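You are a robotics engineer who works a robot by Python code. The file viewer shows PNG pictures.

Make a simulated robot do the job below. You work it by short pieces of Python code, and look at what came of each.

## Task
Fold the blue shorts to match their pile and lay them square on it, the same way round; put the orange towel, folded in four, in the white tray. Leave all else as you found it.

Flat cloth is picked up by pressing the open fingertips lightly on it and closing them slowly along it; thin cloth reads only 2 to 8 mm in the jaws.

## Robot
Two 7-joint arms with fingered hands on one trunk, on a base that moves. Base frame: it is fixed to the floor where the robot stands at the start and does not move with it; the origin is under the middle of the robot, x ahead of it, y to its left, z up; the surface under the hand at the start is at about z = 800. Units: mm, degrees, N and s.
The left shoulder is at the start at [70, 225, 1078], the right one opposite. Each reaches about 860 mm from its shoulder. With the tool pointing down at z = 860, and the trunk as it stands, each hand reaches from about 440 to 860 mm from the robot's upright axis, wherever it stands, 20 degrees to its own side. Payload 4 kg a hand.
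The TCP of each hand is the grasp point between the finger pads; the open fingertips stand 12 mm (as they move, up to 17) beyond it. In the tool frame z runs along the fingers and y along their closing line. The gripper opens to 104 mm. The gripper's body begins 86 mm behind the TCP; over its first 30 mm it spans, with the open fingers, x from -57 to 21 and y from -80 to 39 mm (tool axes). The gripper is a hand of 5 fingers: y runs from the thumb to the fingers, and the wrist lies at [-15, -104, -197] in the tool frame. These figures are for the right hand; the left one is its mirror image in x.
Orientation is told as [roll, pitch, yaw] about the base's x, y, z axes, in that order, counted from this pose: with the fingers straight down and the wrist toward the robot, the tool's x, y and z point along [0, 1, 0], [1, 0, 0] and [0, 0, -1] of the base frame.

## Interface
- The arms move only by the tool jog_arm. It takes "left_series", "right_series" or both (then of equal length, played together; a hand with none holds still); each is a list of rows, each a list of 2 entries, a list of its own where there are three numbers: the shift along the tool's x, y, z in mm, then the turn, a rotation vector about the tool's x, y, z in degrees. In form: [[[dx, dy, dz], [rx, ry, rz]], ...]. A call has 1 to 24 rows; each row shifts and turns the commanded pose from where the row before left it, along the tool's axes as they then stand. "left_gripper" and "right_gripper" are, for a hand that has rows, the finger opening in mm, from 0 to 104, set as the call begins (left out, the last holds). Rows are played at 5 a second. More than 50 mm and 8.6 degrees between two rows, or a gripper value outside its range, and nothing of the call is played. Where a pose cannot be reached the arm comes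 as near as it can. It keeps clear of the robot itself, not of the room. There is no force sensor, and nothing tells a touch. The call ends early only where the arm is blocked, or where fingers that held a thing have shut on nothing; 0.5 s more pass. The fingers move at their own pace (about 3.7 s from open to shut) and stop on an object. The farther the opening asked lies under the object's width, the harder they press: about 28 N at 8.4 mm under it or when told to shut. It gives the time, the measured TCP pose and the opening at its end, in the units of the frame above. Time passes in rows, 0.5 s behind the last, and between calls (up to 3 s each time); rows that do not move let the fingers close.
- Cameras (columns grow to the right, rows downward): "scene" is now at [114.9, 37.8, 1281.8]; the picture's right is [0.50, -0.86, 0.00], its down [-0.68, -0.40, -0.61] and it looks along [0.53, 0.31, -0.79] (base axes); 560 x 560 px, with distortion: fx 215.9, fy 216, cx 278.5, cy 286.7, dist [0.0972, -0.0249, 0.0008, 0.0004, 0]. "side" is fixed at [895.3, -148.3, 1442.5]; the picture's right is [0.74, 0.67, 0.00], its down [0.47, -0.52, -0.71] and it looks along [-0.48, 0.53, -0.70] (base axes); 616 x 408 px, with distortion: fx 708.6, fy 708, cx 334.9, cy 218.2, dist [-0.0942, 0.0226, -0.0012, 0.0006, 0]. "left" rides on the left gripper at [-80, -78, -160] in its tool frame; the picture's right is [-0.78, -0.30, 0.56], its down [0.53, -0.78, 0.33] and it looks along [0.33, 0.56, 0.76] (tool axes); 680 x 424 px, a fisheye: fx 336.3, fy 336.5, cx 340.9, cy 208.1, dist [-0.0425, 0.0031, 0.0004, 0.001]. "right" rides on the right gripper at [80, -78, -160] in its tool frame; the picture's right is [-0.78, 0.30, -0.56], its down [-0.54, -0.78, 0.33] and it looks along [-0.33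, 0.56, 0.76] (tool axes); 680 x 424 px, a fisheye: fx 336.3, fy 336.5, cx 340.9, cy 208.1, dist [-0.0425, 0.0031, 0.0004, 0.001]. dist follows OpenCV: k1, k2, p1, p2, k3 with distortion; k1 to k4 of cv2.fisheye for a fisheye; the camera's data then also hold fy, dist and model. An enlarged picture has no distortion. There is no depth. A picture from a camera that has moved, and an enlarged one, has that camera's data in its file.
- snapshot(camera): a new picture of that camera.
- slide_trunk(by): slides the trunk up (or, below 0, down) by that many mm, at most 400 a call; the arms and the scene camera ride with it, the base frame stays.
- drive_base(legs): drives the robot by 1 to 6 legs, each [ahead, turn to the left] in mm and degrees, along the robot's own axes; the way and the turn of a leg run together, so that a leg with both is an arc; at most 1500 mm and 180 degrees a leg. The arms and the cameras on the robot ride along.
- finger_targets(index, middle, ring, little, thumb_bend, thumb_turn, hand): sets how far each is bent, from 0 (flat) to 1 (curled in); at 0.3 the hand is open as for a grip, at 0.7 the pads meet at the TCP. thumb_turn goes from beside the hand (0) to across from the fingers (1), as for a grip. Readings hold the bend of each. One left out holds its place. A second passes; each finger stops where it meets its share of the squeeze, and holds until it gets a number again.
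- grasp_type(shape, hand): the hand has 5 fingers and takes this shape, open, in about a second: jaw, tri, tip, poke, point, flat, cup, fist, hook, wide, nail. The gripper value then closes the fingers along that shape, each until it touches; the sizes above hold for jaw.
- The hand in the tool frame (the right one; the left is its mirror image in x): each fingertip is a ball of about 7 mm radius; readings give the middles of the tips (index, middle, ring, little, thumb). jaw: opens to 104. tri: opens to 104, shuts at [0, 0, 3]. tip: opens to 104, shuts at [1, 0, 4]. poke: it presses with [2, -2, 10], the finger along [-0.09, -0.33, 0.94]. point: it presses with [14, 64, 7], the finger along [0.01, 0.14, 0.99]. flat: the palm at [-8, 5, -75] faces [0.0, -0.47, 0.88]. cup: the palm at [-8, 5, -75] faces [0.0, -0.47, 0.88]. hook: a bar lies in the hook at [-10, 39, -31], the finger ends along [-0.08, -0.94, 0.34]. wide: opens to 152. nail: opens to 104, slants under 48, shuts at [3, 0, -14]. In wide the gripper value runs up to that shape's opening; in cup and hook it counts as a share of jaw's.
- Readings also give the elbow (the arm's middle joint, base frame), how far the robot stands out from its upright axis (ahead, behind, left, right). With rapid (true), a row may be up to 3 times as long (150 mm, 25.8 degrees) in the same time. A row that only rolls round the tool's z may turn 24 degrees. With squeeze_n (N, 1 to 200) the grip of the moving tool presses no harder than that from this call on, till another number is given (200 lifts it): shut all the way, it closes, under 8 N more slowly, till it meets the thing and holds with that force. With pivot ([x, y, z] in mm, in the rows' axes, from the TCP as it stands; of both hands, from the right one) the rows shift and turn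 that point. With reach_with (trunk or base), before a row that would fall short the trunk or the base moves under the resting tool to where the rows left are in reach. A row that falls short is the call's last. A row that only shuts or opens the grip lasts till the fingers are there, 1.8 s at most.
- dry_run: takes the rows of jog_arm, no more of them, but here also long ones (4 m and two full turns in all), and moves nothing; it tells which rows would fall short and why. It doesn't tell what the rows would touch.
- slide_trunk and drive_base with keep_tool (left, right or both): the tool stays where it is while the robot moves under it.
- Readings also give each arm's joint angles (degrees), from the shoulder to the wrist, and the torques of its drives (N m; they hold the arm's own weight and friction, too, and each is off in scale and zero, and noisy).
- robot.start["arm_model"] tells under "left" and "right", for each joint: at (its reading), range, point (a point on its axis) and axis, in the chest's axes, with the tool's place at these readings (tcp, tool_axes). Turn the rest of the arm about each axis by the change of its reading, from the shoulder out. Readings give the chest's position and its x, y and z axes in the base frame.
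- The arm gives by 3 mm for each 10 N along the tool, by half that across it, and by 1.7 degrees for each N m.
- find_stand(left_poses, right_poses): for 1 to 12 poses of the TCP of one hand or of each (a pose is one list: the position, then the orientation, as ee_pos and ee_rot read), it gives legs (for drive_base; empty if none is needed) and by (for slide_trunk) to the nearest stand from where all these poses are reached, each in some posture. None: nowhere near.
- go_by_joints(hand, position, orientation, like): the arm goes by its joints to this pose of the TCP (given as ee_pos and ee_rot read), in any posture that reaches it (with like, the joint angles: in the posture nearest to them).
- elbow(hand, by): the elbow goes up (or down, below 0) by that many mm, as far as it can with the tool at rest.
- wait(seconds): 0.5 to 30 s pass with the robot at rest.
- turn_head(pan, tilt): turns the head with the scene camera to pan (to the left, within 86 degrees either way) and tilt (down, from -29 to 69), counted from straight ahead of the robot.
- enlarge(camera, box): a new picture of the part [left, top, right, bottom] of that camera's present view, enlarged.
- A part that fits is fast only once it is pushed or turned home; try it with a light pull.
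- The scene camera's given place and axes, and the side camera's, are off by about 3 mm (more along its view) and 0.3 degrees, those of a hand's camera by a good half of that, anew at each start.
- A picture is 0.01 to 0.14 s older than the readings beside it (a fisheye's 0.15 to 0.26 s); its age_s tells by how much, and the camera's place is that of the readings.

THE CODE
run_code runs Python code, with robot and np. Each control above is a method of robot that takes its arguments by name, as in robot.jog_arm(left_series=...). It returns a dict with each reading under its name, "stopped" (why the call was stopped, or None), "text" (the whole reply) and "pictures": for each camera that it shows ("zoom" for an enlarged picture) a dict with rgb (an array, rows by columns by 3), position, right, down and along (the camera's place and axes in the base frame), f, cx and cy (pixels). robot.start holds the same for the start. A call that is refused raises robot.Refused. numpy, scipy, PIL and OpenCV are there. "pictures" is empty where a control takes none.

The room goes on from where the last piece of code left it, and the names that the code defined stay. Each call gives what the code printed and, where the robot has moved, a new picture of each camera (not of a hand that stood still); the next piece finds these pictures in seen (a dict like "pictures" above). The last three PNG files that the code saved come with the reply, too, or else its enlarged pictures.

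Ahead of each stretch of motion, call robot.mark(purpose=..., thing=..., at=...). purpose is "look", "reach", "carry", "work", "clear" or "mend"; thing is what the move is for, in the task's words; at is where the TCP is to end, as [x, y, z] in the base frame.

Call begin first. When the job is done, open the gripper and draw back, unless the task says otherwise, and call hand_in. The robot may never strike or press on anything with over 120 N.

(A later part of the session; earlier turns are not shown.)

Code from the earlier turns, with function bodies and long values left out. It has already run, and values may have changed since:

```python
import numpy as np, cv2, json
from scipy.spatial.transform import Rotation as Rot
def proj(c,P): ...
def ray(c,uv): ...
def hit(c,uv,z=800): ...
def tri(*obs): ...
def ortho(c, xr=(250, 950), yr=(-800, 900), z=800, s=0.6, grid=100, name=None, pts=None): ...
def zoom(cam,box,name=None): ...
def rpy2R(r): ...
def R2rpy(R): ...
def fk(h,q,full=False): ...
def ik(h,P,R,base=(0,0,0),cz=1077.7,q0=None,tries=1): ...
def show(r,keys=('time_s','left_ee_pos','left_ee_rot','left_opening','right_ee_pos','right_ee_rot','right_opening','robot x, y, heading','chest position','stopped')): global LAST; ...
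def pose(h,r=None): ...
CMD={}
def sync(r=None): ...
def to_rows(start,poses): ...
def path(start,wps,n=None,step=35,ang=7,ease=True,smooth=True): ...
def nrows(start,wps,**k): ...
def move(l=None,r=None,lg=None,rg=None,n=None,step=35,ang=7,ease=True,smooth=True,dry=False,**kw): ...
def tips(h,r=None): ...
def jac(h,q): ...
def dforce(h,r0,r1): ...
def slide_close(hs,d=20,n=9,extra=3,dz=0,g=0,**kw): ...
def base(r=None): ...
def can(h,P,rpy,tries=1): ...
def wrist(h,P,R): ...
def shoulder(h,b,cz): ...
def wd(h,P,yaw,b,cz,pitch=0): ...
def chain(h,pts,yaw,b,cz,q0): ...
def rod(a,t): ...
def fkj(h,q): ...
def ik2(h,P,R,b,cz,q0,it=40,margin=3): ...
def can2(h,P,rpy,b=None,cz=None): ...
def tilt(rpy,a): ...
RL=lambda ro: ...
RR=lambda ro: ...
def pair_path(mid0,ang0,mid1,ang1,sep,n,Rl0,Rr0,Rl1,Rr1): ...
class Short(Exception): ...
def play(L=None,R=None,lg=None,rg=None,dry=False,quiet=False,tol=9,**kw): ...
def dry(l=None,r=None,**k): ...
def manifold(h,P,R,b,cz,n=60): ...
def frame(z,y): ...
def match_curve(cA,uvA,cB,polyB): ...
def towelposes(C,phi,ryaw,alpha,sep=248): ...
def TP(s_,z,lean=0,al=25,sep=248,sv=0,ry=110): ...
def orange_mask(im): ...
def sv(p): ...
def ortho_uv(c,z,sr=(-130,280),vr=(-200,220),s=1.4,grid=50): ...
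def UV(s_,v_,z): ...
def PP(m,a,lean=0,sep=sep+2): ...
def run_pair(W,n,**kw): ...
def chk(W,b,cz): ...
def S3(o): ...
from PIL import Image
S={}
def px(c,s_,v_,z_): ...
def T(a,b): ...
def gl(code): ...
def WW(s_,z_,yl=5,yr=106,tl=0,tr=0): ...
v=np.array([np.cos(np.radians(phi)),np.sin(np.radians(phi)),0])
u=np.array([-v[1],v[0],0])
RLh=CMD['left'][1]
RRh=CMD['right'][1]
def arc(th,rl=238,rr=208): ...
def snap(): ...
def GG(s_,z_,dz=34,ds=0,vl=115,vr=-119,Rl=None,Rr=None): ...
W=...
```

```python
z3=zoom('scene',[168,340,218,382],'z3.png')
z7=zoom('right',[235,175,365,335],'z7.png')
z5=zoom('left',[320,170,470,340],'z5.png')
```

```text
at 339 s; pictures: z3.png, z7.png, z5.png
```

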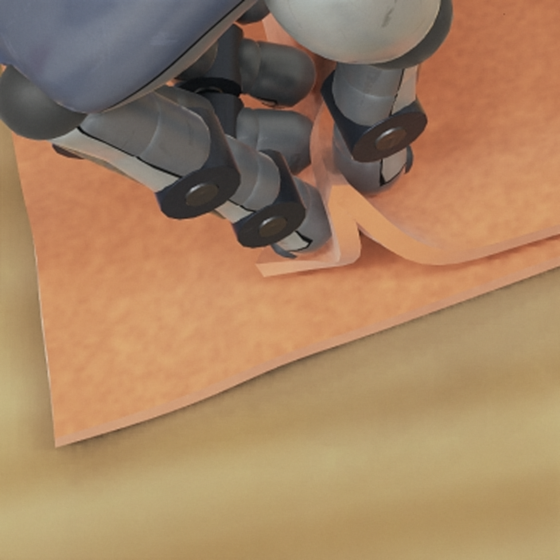

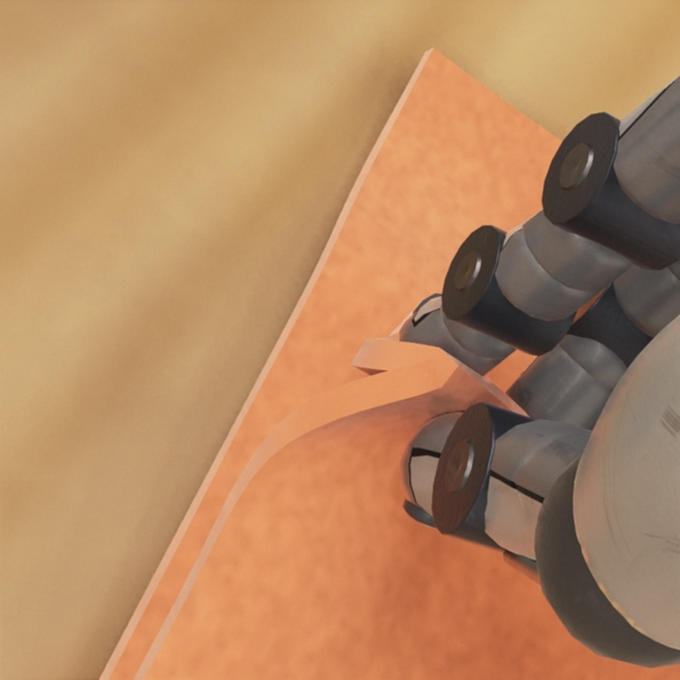

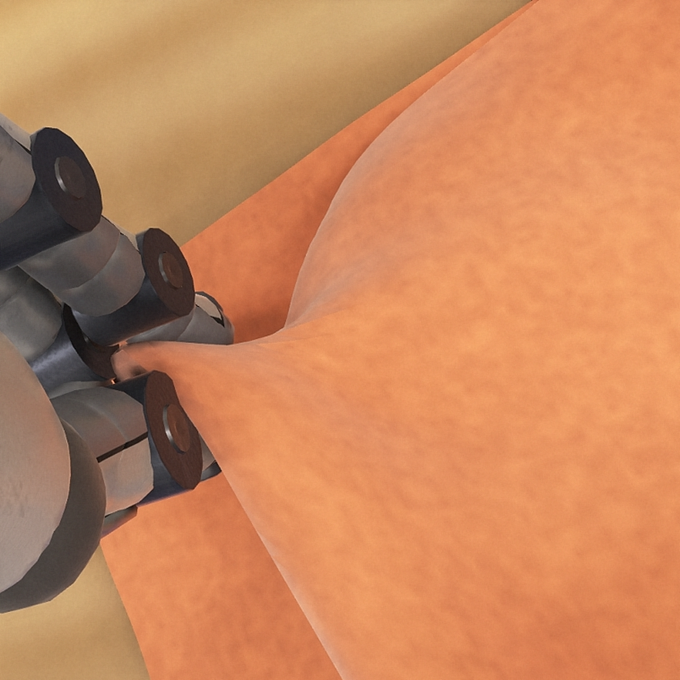

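```python
print('bottom corner',T((56,443),(431,50)))
print('apex',T((335,185),(450,360)))
print('knee',T((352,260),(358,358)))
print('sag',T((430,256),(265,455)))
for z_ in (815,825,835): print('tip',z_,sv(hit(z3,(260,270),z_)))
for q in [(500,248),(558,235)]: print(sv(hit(z3,q,810)))
zf=zoom('scene',[245,320,280,355],'zf.png')
```

```text
bottom corner ((241.9, -138.4), 813.5, [1.4, 1.4])
apex ((171.0, -133.0), 857.7, [0.6, 0.6])
knee ((175.1, -136.0), 833.3, [1.3, 1.3])
sag ((160.0, -139.3), 826.0, [0.0, 0.0])
tip 815 (195.5, -120.5)
tip 825 (193.8, -126.4)
tip 835 (192.0, -132.3)
(147.3, -135.0)
(134.9, -137.5)
at 339 s; pictures: zf.png
```

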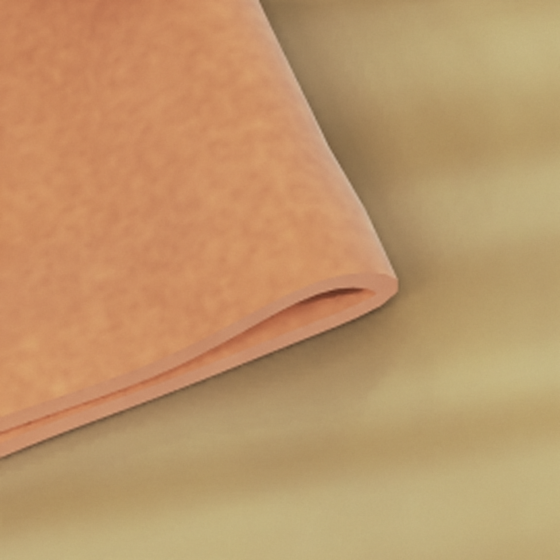

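```python
W=[((UV(229,123,827),RLh),(UV(196,-118,827),RRh))]
r=run_pair(W,4)
robot.mark(purpose='clear',thing='orange towel',at=UV(240,123,860).tolist())
r=robot.finger_targets(hand='left',index=0.58,middle=0.33,ring=0.33,little=0.33,thumb_bend=0.5)
show(r);print(r['left_bend'],r['left_fingertips'])
z5=zoom('left',[290,150,470,350],'z5.png')
z8=zoom('scene',[135,270,195,315],'z8.png')
z3=zoom('scene',[160,335,220,385],'z3.png')
```

```text
{'time_s': 340.1, 'left_ee_pos': [680.2, 138.2, 825.0], 'left_ee_rot': [0.1, -1.1, 8.1], 'left_opening': 0.0, 'right_ee_pos': [453.9, 56.8, 827.8], 'right_ee_rot': [-0.1, 0.0, 101.8], 'right_opening': 0.0, 'robot x, y, heading': [38.3, -79.3, -1.4], 'chest position': [39.8, -78.4, 1124.9], 'stopped': None}
left err [-1.2 -1.4 -2. ]
right err [ 1.4 -0.4  0.8]
{'time_s': 341.4, 'left_ee_pos': [680.9, 139.4, 826.6], 'left_ee_rot': [0.2, -1.1, 8.3], 'left_opening': 40.2, 'right_ee_pos': [453.6, 57.2, 827.7], 'right_ee_rot': [0.0, 0.1, 101.7], 'right_opening': 0.0, 'robot x, y, heading': [38.3, -79.3, -1.3], 'chest position': [39.8, -78.4, 1124.9], 'stopped': None}
[0.54, 0.61, 0.4, 0.38, 0.54, 1.0] [[-5.3, 20.3, 7.7], [10.6, 18.4, 5.2], [26.9, 45.8, 3.2], [42.3, 51.8, -16.1], [5.6, -33.4, 0.4]]
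at 342 s; pictures: scene, right, left, side, z5.png, z8.png, z3.png
```

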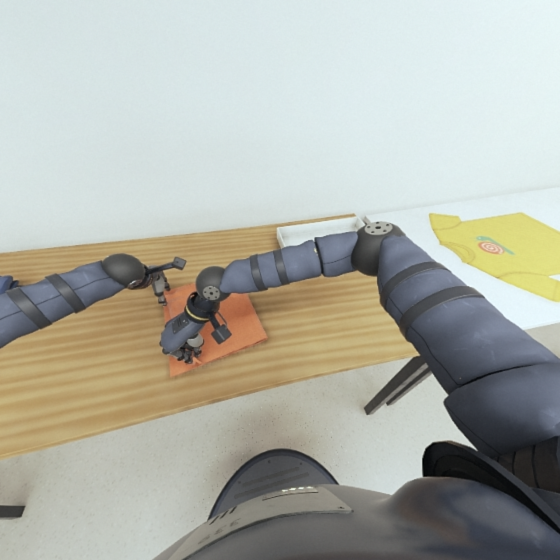

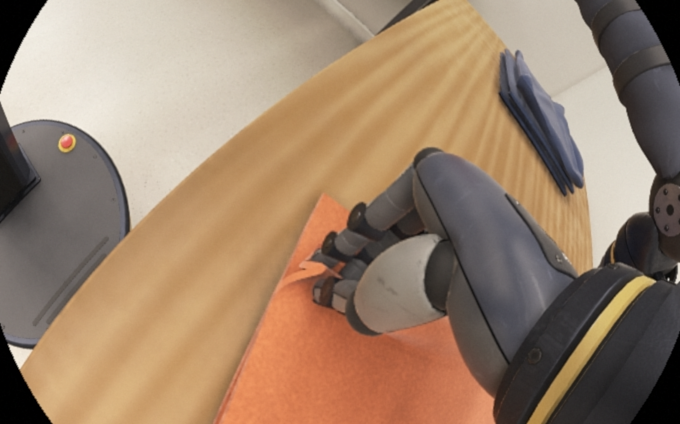

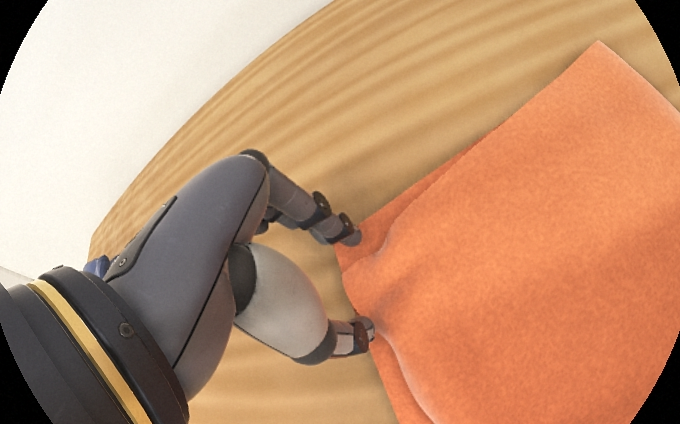

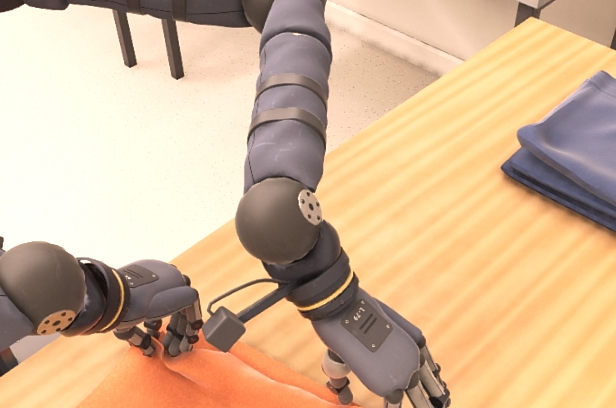

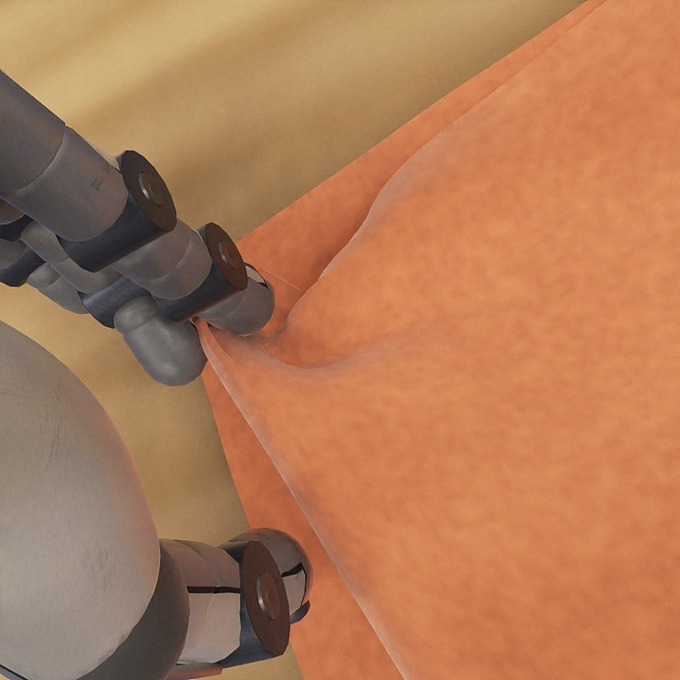

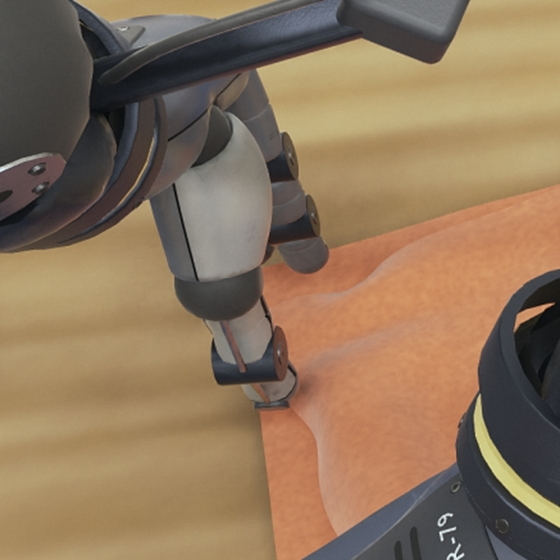

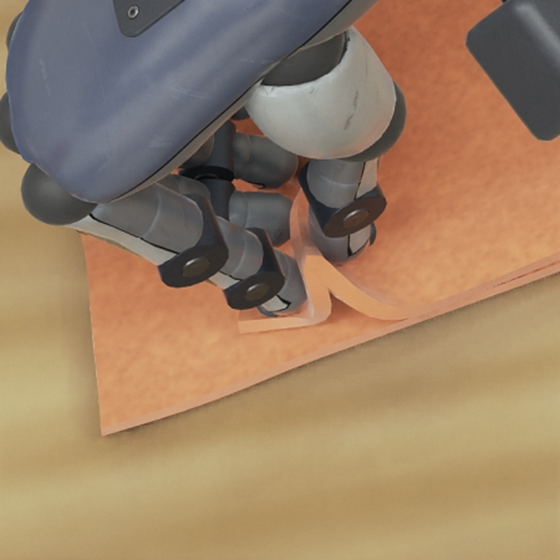

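```python
snap()
z5=zoom('left',[300,170,470,380],'z5.png')
z4=zoom('side',[200,320,400,408],'z4.png')
Image.fromarray(np.hstack([ortho_uv(S['scene'],808,sr=(-60,300)),ortho_uv(S['left'],808,sr=(-60,300))])).save('o.png')
```

```text
at 342 s; pictures: z5.png, z4.png, o.png
```

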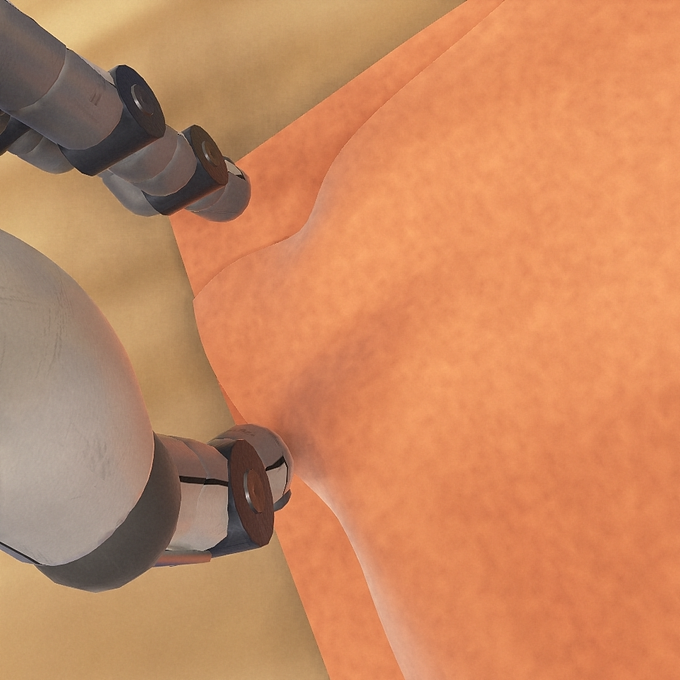

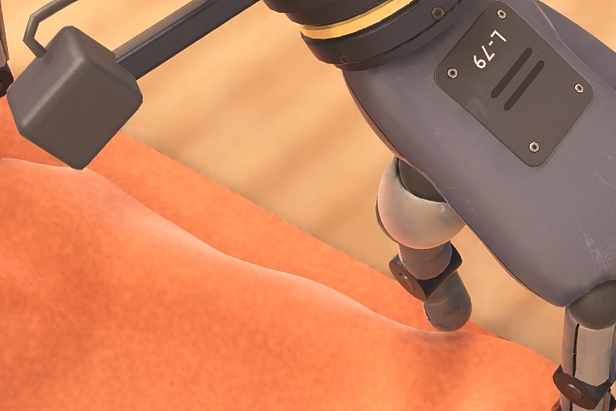

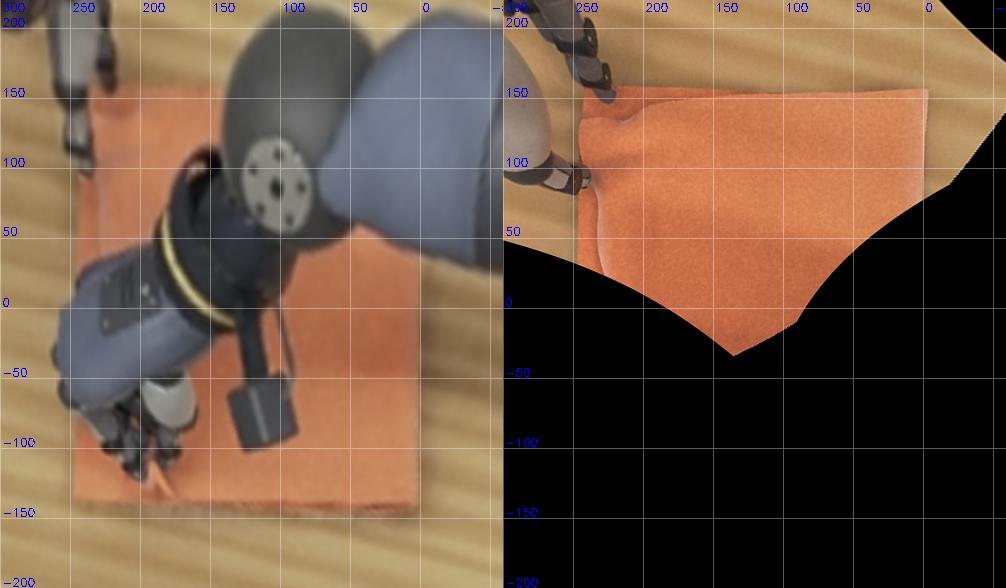

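```python
sync()
robot.mark(purpose='clear',thing='orange towel',at=UV(220,-118,832).tolist())
pr=CMD['right'][0];pl=CMD['left'][0]
Rs=[(pr+u*23*min(1,(i+1)/7)+np.array([0,0,2*min(1,(i+1)/7)]),RRh) for i in range(8)]
Ls=path(CMD['left'],[(pl+u*4+np.array([0,0,35]),RLh)],n=8)
r=play(Ls,Rs,None,51)
snap()
z3=zoom('scene',[155,335,220,390],'z3.png')
z5=zoom('left',[330,190,520,424],'z5.png')
z7=zoom('right',[235,190,385,340],'z7.png')
```

```text
{'time_s': 343.9, 'left_ee_pos': [680.9, 144.1, 861.3], 'left_ee_rot': [-0.1, -1.0, 8.0], 'left_opening': 43.5, 'right_ee_pos': [447.6, 79.6, 829.3], 'right_ee_rot': [0.2, 0.1, 102.2], 'right_opening': 51.2, 'robot x, y, heading': [38.3, -79.3, -1.4], 'chest position': [40.0, -78.5, 1125.0], 'stopped': None}
left err [ 0.8  0.8 -0.3]
right err [-1.2 -0.1 -0.4]
at 344 s; pictures: scene, right, left, side, z3.png, z5.png, z7.png
```

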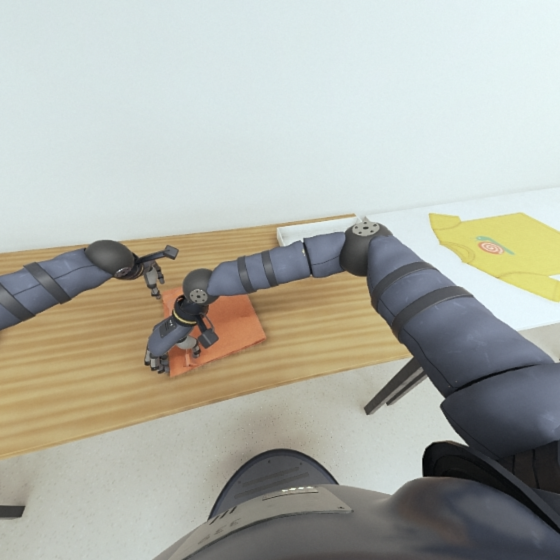

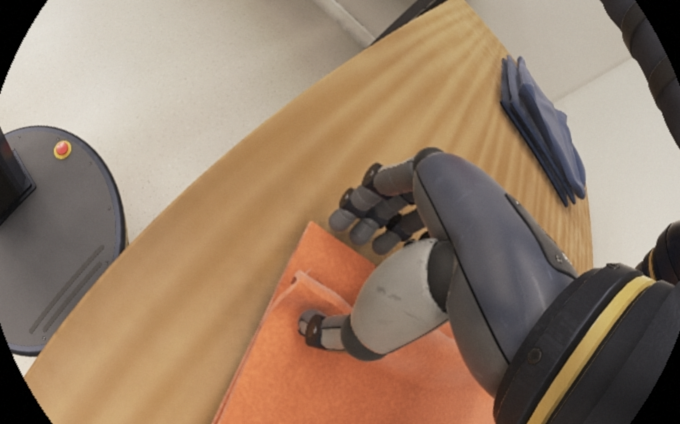

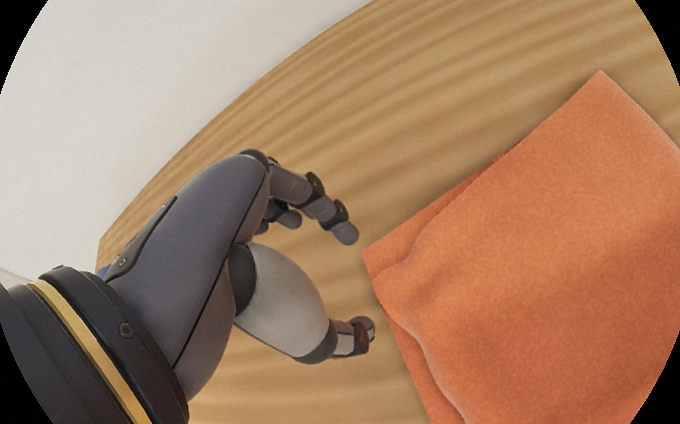

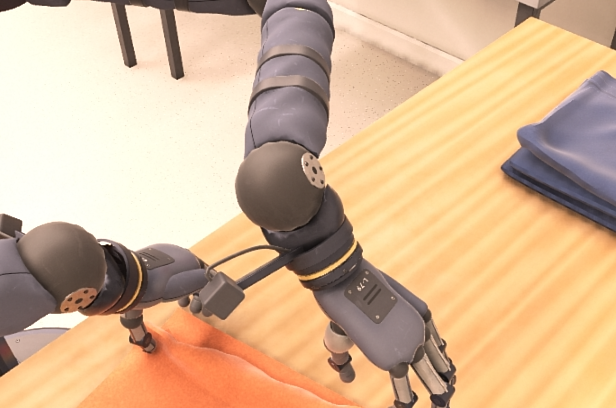

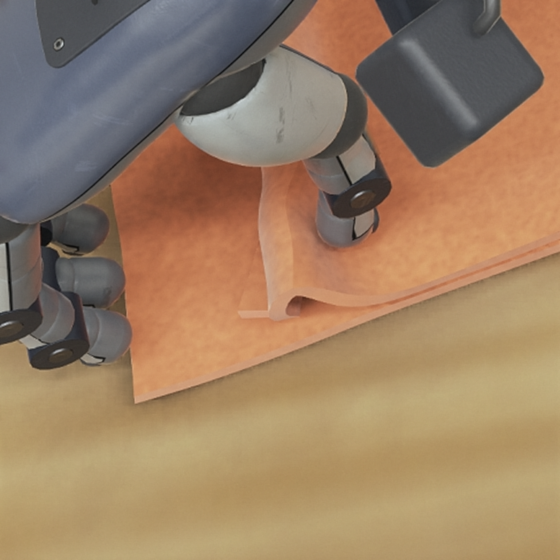

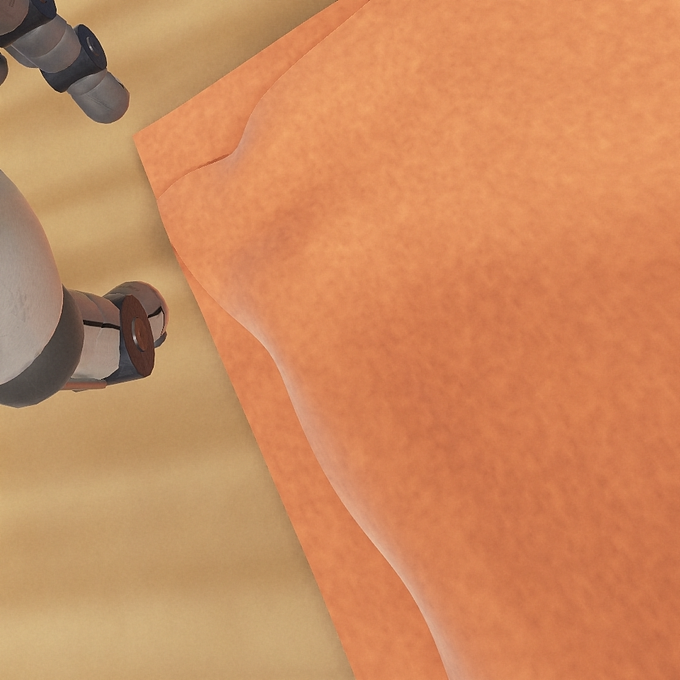

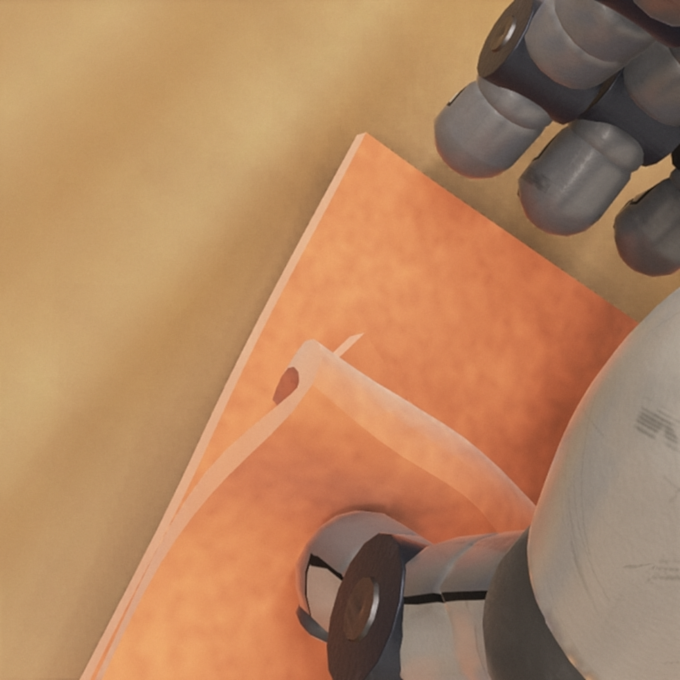

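```python
def HR(side,yaw,dy=14,roll=5,tl=0):
    sg=1 if side=='right' else -1
    Rr=rpy2R([0,0,yaw+sg*dy])
    # lean the wrist outward about the closing line
    Q=Rr@Rot.from_euler('y',sg*roll,degrees=True).as_matrix()
    ax=np.array([-np.sin(np.radians(yaw)),np.cos(np.radians(yaw)),0])
    return Rot.from_rotvec(ax*np.radians(tl)).as_matrix()@Q
for sd in ('left','right'):
    Q=HR(sd,12); sg=1 if sd=='right' else -1
    cam=Q@np.array([80*sg,-78,-160]); print(sd,'cam offset s,v,z',(cam@u).round(),(cam@v).round(),cam[2].round(), 'z axis',Q[:,2].round(2))
    tp=np.array([[6*sg,37,3.8],[-11*sg,37,3.7],[-27*sg,37,0],[0,-38,2.8]])@Q.T; print(np.c_[tp@u,tp@v,tp[:,2]].round(1))
print(HR('right',0,tl=15)[:,2])
b_,cz_=base()
W=[((UV(188,3,850),HR('left',12)),(UV(38,3,850),HR('right',12))),((UV(188,3,815),HR('left',12)),(UV(38,3,815),HR('right',12))),((UV(188,3,1000),HR('left',12)),(UV(38,3,1000),HR('right',12)))]
print(chk(W,b_,cz_))
def TW(x_,z_,tl=0,yaw=0,y_=-450,sep=150):
    d=np.array([-np.sin(np.radians(yaw)),np.cos(np.radians(yaw)),0])*sep/2
    m=np.array([x_,y_,z_]);return ((m+d,HR('left',yaw,tl=tl)),(m-d,HR('right',yaw,tl=tl)))
WT=[TW(640,1000),TW(720,960,5),TW(790,910,10),TW(865,830,15)]
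for th,d in [(-26,200),(-30,220),(-35,220),(-40,240),(-45,260),(-50,280)]:
    bb=(38+d*np.cos(np.radians(th)),-79+d*np.sin(np.radians(th)),th); print(np.round(bb),chk(WT,bb,cz_))
```

```text
left cam offset s,v,z -45.0 -92.0 166.0 z axis [-0.   -0.09 -1.  ]
[[-15.1  34.4  -3.3]
 [  1.4  38.5  -4.6]
 [ 17.1  42.4  -2.4]
 [  9.  -36.9  -2.8]]
right cam offset s,v,z 45.0 -92.0 166.0 z axis [-0.04  0.08 -1.  ]
[[ 15.1  34.4  -3.3]
 [ -1.4  38.5  -4.6]
 [-17.1  42.4  -2.4]
 [ -9.  -36.9  -2.8]]
[-0.27820059  0.08456684 -0.95679302]
[(0, 0, 117, 96), (0, 0, 115, 94), (0, 0, 118, 97)]
[ 218. -167.  -26.] [(0, 0, 116, 106), (0, 0, 105, 85), (0, 0, 90, 58), (0, 26, 66, 12)]
[ 229. -189.  -30.] [(0, 0, 125, 107), (0, 0, 114, 85), (0, 0, 100, 58), (0, 26, 78, 12)]
[ 218. -205.  -35.] [(0, 0, 131, 102), (0, 0, 120, 78), (0, 0, 106, 45), (0, 48, 84, 12)]
[ 222. -233.  -40.] [(8, 0, 138, 100), (0, 0, 129, 75), (0, 0, 115, 39), (0, 85, 94, 12)]
[ 222. -263.  -45.] [(42, 0, 138, 97), (0, 0, 136, 71), (0, 7, 122, 36), (0, 90, 101, 34)]
[ 218. -293.  -50.] [(73, 0, 138, 92), (20, 0, 138, 64), (0, 51, 127, 45), (0, 132, 106, 40)]
at 344 s; pictures: none, as the robot has not moved
```

```python
for bb in [(205,-170,-10),(205,-200,-10),(205,-230,-10),(205,-200,-15),(205,-260,-10),(205,-230,-5),(180,-230,-5)]:
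    print(bb,chk(WT,bb,cz_))
robot.mark(purpose='reach',thing='orange towel',at=UV(113,3,815).tolist())
QL=HR('left',12);QR=HR('right',12)
W=[((UV(225,105,865),RLh),(UV(212,-116,862),RRh)),((UV(208,55,865),tilt([0,0,3],0)),(UV(115,-75,875),rpy2R([0,0,60]))),((UV(188,3,842),QL),(UV(38,3,842),QR))]
L_=path(CMD['left'],[w[0] for w in W],n=17);R_=path(CMD['right'],[w[1] for w in W],n=17)
print(robot.dry_run(left_series=to_rows(CMD['left'],L_),right_series=to_rows(CMD['right'],R_))['text'])
for (pl,Ql),(pr,Qr) in zip(L_,R_):
    cl=pl+Ql@np.array([-80,-78,-160]);cr=pr+Qr@np.array([80,-78,-160]);wr=pr+Qr@np.array([-15,-104,-197]);kr=pr+Qr@np.array([-15,20,-100])
    print(sv(pl),sv(pr),round(pr[2]),'cam-cam',round(np.linalg.norm(cl-cr)),'camL-wristR',round(np.linalg.norm(cl-wr)),'camL-knuckR',round(np.linalg.norm(cl-kr)))
```

```text
(205, -170, -10) [(0, 0, 102, 117), (0, 0, 87, 98), (0, 0, 68, 76), (0, 0, 28, 35)]
(205, -200, -10) [(0, 0, 108, 120), (0, 0, 93, 101), (0, 0, 75, 79), (0, 0, 40, 40)]
(205, -230, -10) [(0, 0, 113, 123), (0, 0, 98, 103), (0, 0, 80, 81), (0, 0, 49, 44)]
(205, -200, -15) [(0, 0, 112, 116), (0, 0, 98, 96), (0, 0, 81, 73), (0, 0, 51, 25)]
(205, -260, -10) [(0, 0, 118, 125), (0, 0, 103, 105), (0, 0, 85, 83), (0, 0, 56, 47)]
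(205, -230, -5) [(0, 0, 109, 126), (0, 0, 93, 107), (0, 0, 74, 86), (0, 0, 37, 53)]
(180, -230, -5) [(0, 0, 105, 121), (0, 0, 88, 102), (0, 0, 67, 79), (0, 0, 14, 41)]
every row is in reach
left fingertips at the last pose, as now bent (base frame): [[597.0, 69.0, 839.0], [629.0, 84.0, 837.0], [630.0, 101.0, 840.0], [629.0, 118.0, 856.0], [541.0, 83.0, 840.0]]
right fingertips at the last pose, as now bent (base frame): [[630.0, -52.0, 838.0], [637.0, -67.0, 837.0], [645.0, -83.0, 839.0], [653.0, -96.0, 850.0], [573.0, -87.0, 839.0]]
(230.5, 117.4) (215.4, -116.6) 851 cam-cam 229 camL-wristR 143 camL-knuckR 170
(228.0, 112.0) (211.0, -115.8) 863 cam-cam 224 camL-wristR 141 camL-knuckR 160
(225.4, 106.1) (204.6, -114.4) 865 cam-cam 221 camL-wristR 143 camL-knuckR 150
(222.8, 99.4) (196.0, -111.9) 868 cam-cam 217 camL-wristR 146 camL-knuckR 136
(220.2, 91.8) (184.9, -108.2) 870 cam-cam 211 camL-wristR 148 camL-knuckR 120
(217.4, 83.4) (171.4, -103.2) 872 cam-cam 202 camL-wristR 150 camL-knuckR 102
(214.5, 74.4) (156.1, -96.8) 874 cam-cam 191 camL-wristR 152 camL-knuckR 83
(211.5, 65.1) (140.0, -89.2) 874 cam-cam 177 camL-wristR 154 camL-knuckR 66
(208.3, 56.0) (124.4, -80.8) 875 cam-cam 161 camL-wristR 154 camL-knuckR 56
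(205.2, 47.2) (110.4, -71.8) 875 cam-cam 144 camL-wristR 155 camL-knuckR 58
(202.1, 38.9) (97.3, -61.6) 873 cam-cam 126 camL-wristR 155 camL-knuckR 70
(199.2, 31.3) (85.0, -50.5) 869 cam-cam 107 camL-wristR 156 camL-knuckR 89
(196.5, 24.4) (73.7, -39.1) 864 cam-cam 90 camL-wristR 156 camL-knuckR 109
(194.1, 18.2) (63.6, -28.0) 858 cam-cam 75 camL-wristR 157 camL-knuckR 129
(192.0, 12.7) (54.4, -17.4) 853 cam-cam 65 camL-wristR 159 camL-knuckR 148
(189.9, 7.7) (46.0, -7.1) 847 cam-cam 59 camL-wristR 161 camL-knuckR 166
(188.0, 3.0) (38.0, 3.0) 842 cam-cam 60 camL-wristR 164 camL-knuckR 183
at 344 s; pictures: scene, side
```

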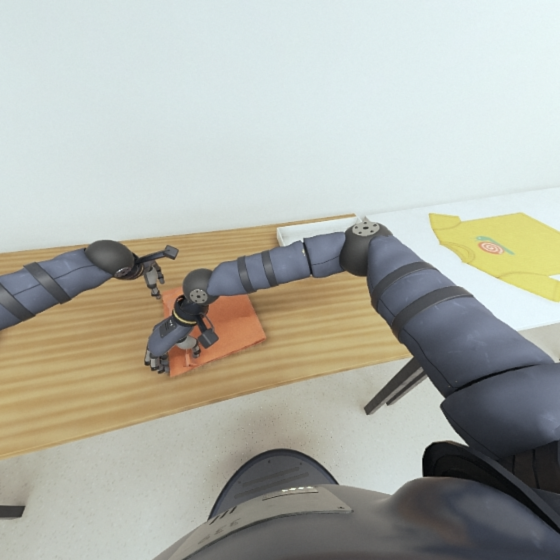

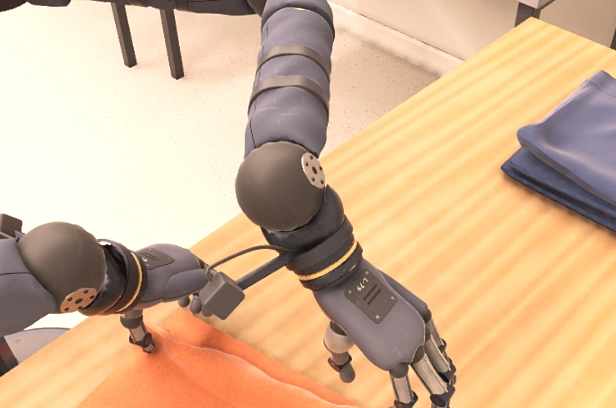

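```python
def HR(side,yaw,dy=18,roll=6,tl=0):
    sg=1 if side=='right' else -1
    Q=rpy2R([0,0,yaw+sg*dy])@Rot.from_euler('y',sg*roll,degrees=True).as_matrix()
    ax=np.array([-np.sin(np.radians(yaw)),np.cos(np.radians(yaw)),0])
    return Rot.from_rotvec(ax*np.radians(tl)).as_matrix()@Q@Rot.from_euler('x',-1,degrees=True).as_matrix()
QL=HR('left',12);QR=HR('right',12)
Lw=[(UV(228,110,864),rpy2R([0,0,4])),(UV(215,70,862),rpy2R([0,0,-2])),(UV(190,3,845),QL)]
Rw=[(UV(212,-118,866),RRh),(UV(95,-95,875),rpy2R([0,0,58])),(UV(35,3,845),QR)]
n=18
R_=path(CMD['right'],Rw,n=n)
tt=np.linspace(0,1,n+1)[1:]; ff=tt**2.2*(3-2*tt**1.1)   # left hand lags
Lfull=[CMD['left']]+path(CMD['left'],Lw,n=100,ease=False)
L_=[Lfull[int(round(min(1,f_)*100))] for f_ in ff]
print(robot.dry_run(left_series=to_rows(CMD['left'],L_),right_series=to_rows(CMD['right'],R_))['text'][:30])
for (pl,Ql),(pr,Qr) in zip(L_,R_):
    cl=pl+Ql@np.array([-87,-89,-175]);cr=pr+Qr@np.array([87,-89,-175])
    ax=[pr+Qr@(np.array([-15,15,-90])*(1-k)+k*np.array([-15,-104,-197])) for k in np.linspace(0,1,6)]
    print(sv(pl),sv(pr),round(pr[2]),'cam-cam',round(np.linalg.norm(cl-cr)),'camL-handR',round(min(np.linalg.norm(cl-a_) for a_ in ax)))
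for sd,Q in (('left',QL),('right',QR)):
    sg=1 if sd=='right' else -1
    tp=np.array([[6*sg,37,3.8],[-11*sg,37,3.7],[-27*sg,37,0],[0,-38,2.8]])@Q.T; print(np.c_[tp@u,tp@v,tp[:,2]].round(1))
```

```text
every row is in reach
left fin
(232.6, 121.8) (216.2, -117.4) 850 cam-cam 230 camL-handR 128
(232.3, 121.1) (212.8, -117.9) 865 cam-cam 230 camL-handR 127
(231.4, 118.9) (207.7, -118.4) 867 cam-cam 232 camL-handR 127
(229.8, 114.8) (199.9, -118.6) 869 cam-cam 233 camL-handR 127
(228.0, 110.1) (189.2, -118.2) 871 cam-cam 234 camL-handR 125
(225.8, 103.6) (175.6, -117.1) 872 cam-cam 231 camL-handR 120
(222.5, 93.3) (159.5, -115.1) 873 cam-cam 223 camL-handR 109
(219.0, 82.2) (141.9, -111.9) 874 cam-cam 213 camL-handR 98
(215.5, 71.3) (124.4, -107.5) 875 cam-cam 201 camL-handR 92
(211.5, 59.9) (108.4, -102.0) 875 cam-cam 188 camL-handR 90
(207.9, 49.9) (95.5, -95.3) 875 cam-cam 173 camL-handR 93
(204.2, 39.8) (84.7, -85.9) 874 cam-cam 155 camL-handR 101
(200.5, 29.9) (74.2, -72.8) 870 cam-cam 135 camL-handR 113
(197.2, 21.3) (64.6, -57.8) 866 cam-cam 115 camL-handR 129
(194.4, 13.9) (55.9, -42.2) 860 cam-cam 99 camL-handR 144
(192.0, 7.8) (48.2, -26.8) 855 cam-cam 87 camL-handR 158
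(190.5, 4.2) (41.3, -11.8) 850 cam-cam 82 camL-handR 170
(190.0, 3.0) (35.0, 3.0) 845 cam-cam 82 camL-handR 180
[[-17.4  33.3  -2.5]
 [ -1.4  38.5  -4.2]
 [ 14.2  43.5  -2.2]
 [ 11.4 -36.2  -3.4]]
[[ 17.4  33.3  -2.5]
 [  1.4  38.5  -4.2]
 [-14.2  43.5  -2.2]
 [-11.4 -36.2  -3.4]]
at 344 s; pictures: scene, side
```

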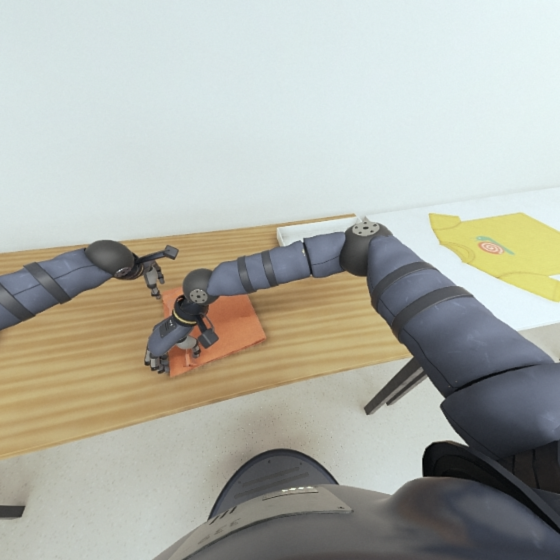

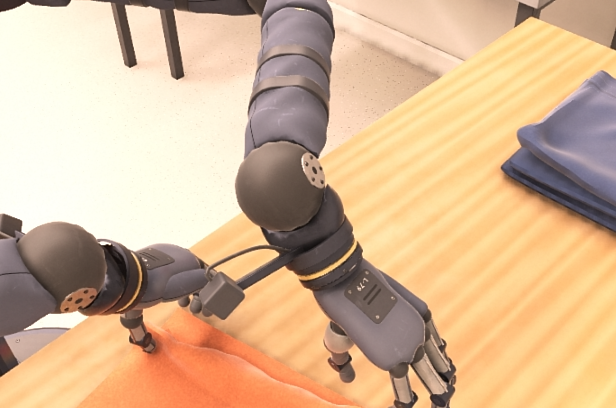

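```python
robot.mark(purpose='reach',thing='orange towel',at=UV(112,3,815).tolist())
r=play(L_,R_,61,61)
snap()
Image.fromarray(np.hstack([ortho_uv(S['scene'],808,sr=(-60,300)),ortho_uv(S['left'],808,sr=(-60,300)),ortho_uv(S['right'],808,sr=(-60,300))])).save('o.png')
z3=zoom('scene',[150,265,285,390],'z3.png')
for h in ('left','right'): print([ (sv(t),round(t[2],1)) for t in tips(h)])
```

```text
{'time_s': 348.1, 'left_ee_pos': [573.0, 77.0, 844.9], 'left_ee_rot': [-6.2, -1.2, -5.7], 'left_opening': 62.6, 'right_ee_pos': [603.5, -75.0, 844.4], 'right_ee_rot': [6.1, -0.8, 29.8], 'right_opening': 58.9, 'robot x, y, heading': [38.3, -79.3, -1.3], 'chest position': [39.8, -78.6, 1130.3], 'stopped': None}
left err [ 0.9  0.5 -0.1]
right err [-0.8  0.1 -0.6]
[((172.4, 39.0), np.float64(842.9)), ((188.8, 43.0), np.float64(840.3)), ((204.5, 50.2), np.float64(841.6)), ((220.2, 55.3), np.float64(853.2)), ((201.8, -32.4), np.float64(840.9))]
[((53.0, 36.6), np.float64(841.9)), ((36.7, 40.9), np.float64(840.6)), ((20.6, 47.1), np.float64(841.7)), ((5.6, 54.4), np.float64(852.2)), ((23.3, -34.7), np.float64(841.3))]
at 348 s; pictures: scene, right, left, side, o.png, z3.png
```

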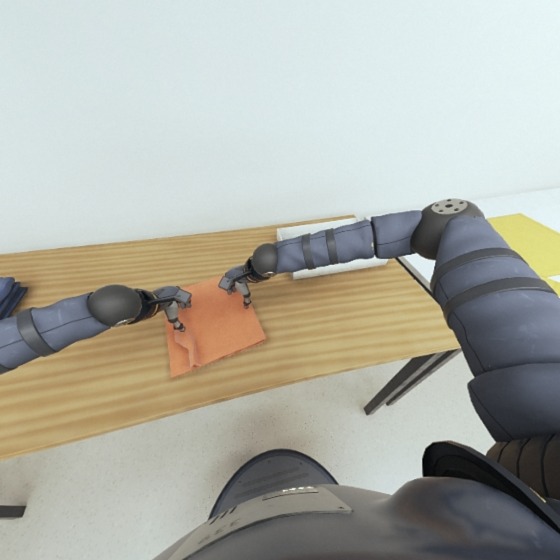

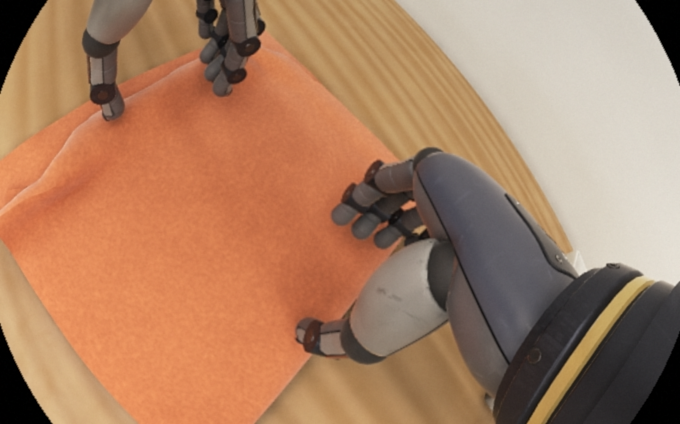

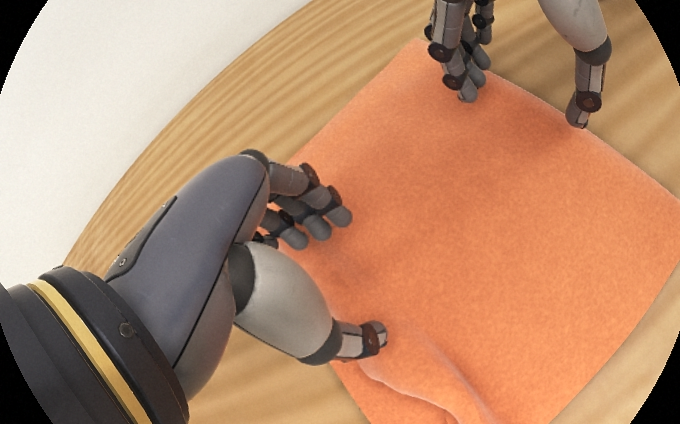

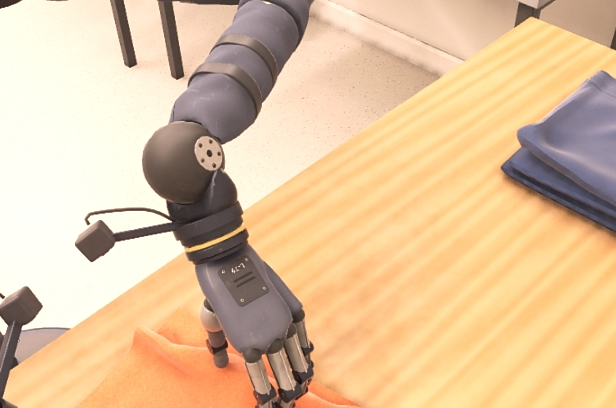

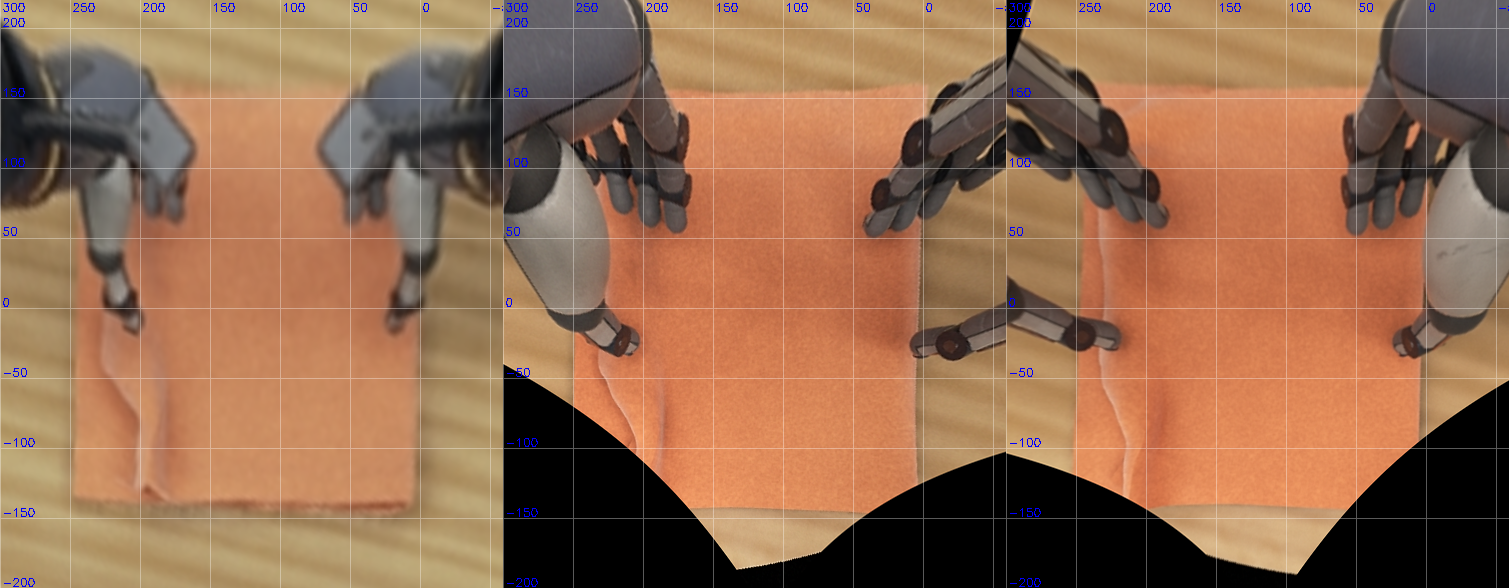

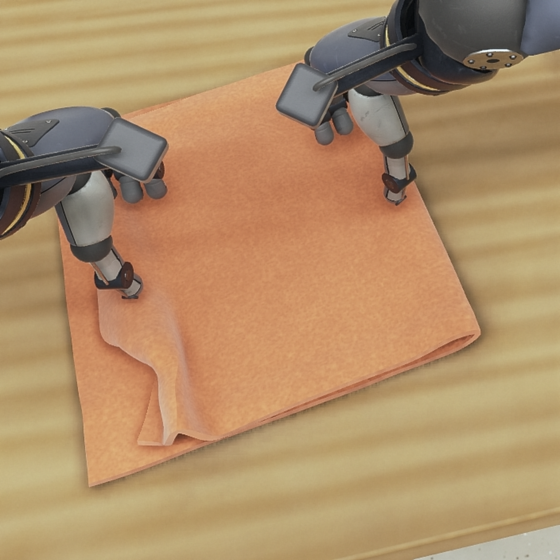

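```python
r=move(l=[(UV(189,3,814),QL)],r=[(UV(36,4,813.3),QR)],n=4)
for h in ('left','right'): print([ (sv(t),round(t[2],1)) for t in tips(h)])
r=slide_close(['left','right'],d=0,n=10,extra=2)
for h in ('left','right'): print([ (sv(t),round(t[2],1)) for t in tips(h)])
z3=zoom('scene',[150,265,285,390],'z3.png')
```

```text
{'time_s': 349.4, 'left_ee_pos': [573.2, 76.1, 817.3], 'left_ee_rot': [-6.1, -1.3, -5.7], 'left_opening': 62.6, 'right_ee_pos': [604.6, -74.1, 816.9], 'right_ee_rot': [5.9, -1.2, 29.8], 'right_opening': 58.9, 'robot x, y, heading': [38.3, -79.3, -1.4], 'chest position': [38.6, -78.7, 1130.2], 'stopped': None}
left err [0.9 0.6 3.3]
right err [-0.5 -0.2  3.6]
[((171.5, 39.0), np.float64(815.3)), ((187.9, 43.0), np.float64(812.8)), ((203.2, 49.2), np.float64(815.3)), ((219.3, 55.3), np.float64(825.8)), ((201.0, -32.4), np.float64(813.2))]
[((53.9, 36.3), np.float64(814.0)), ((36.7, 42.3), np.float64(813.6)), ((21.3, 48.3), np.float64(814.5)), ((6.3, 55.5), np.float64(825.1)), ((25.0, -33.8), np.float64(812.9))]
{'time_s': 354.7, 'left_ee_pos': [573.1, 75.3, 818.3], 'left_ee_rot': [-6.3, -1.2, -5.9], 'left_opening': 0.0, 'right_ee_pos': [604.2, -72.6, 818.2], 'right_ee_rot': [6.0, -1.3, 29.9], 'right_opening': 0.0, 'robot x, y, heading': [38.3, -79.3, -1.4], 'chest position': [38.2, -78.6, 1130.0], 'stopped': None}
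left err [ 0.8 -0.2  4.3]
right err [-0.9  1.3  4.9]
[((180.2, 5.9), np.float64(814.1)), ((195.3, 11.9), np.float64(813.9)), ((214.7, 14.5), np.float64(814.4)), ((230.3, 19.2), np.float64(825.9)), ((191.2, -11.5), np.float64(815.0))]
[((45.1, 5.2), np.float64(814.7)), ((30.5, 10.0), np.float64(813.5)), ((11.6, 10.6), np.float64(816.0)), ((-3.9, 18.6), np.float64(826.7)), ((35.5, -12.1), np.float64(815.9))]
at 355 s; pictures: scene, right, left, side, z3.png
```

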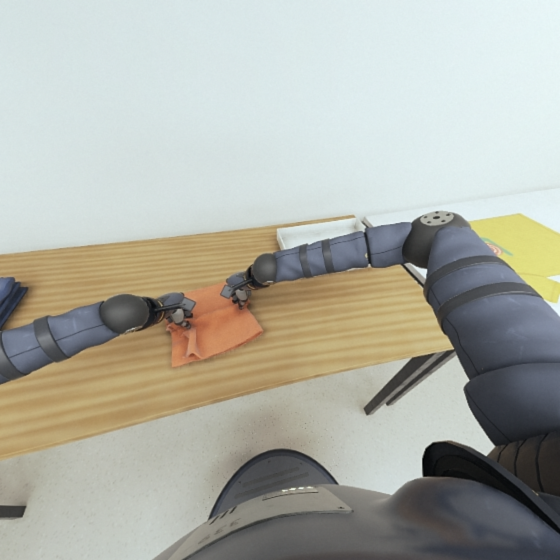

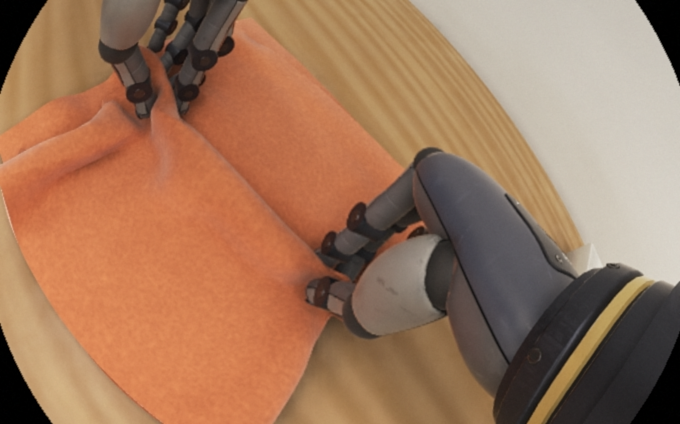

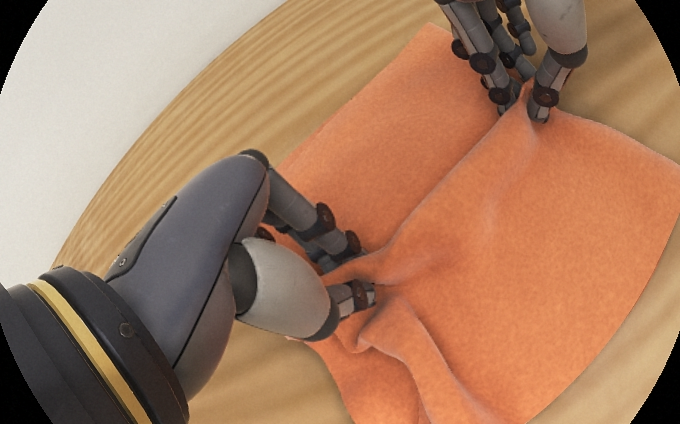

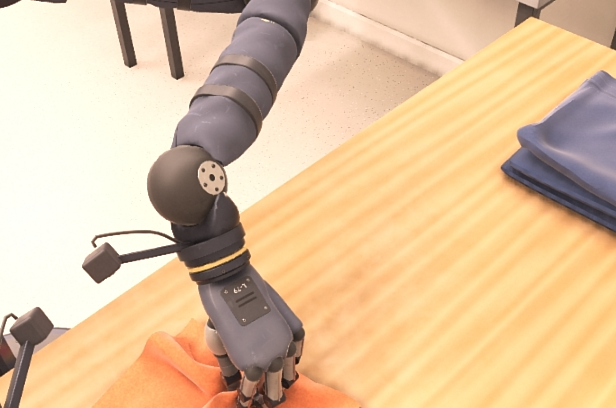

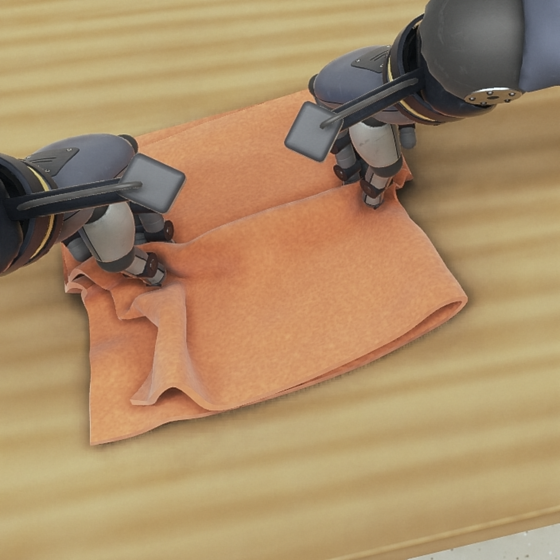

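```python
robot.mark(purpose='work',thing='orange towel',at=UV(112,3,1000).tolist())
W=[((UV(190,3,900),QL),(UV(35,4,900),QR)),((UV(191,3,1000),QL),(UV(34,4,1000),QR))]
r=run_pair(W,10)
snap()
z3=zoom('scene',[130,210,290,350],'z3.png')
z4=zoom('side',[60,230,360,408],'z4.png')
```

```text
{'time_s': 357.2, 'left_ee_pos': [572.5, 77.6, 1000.0], 'left_ee_rot': [-6.3, -1.0, -5.8], 'left_opening': 0.0, 'right_ee_pos': [603.7, -74.1, 1000.4], 'right_ee_rot': [6.2, -1.0, 29.9], 'right_opening': 0.0, 'robot x, y, heading': [38.3, -79.3, -1.3], 'chest position': [39.6, -78.4, 1130.9], 'stopped': None}
left err [0.6 0.1 0. ]
right err [-1.8  1.8  0.4]
at 358 s; pictures: scene, right, left, side, z3.png, z4.png
```

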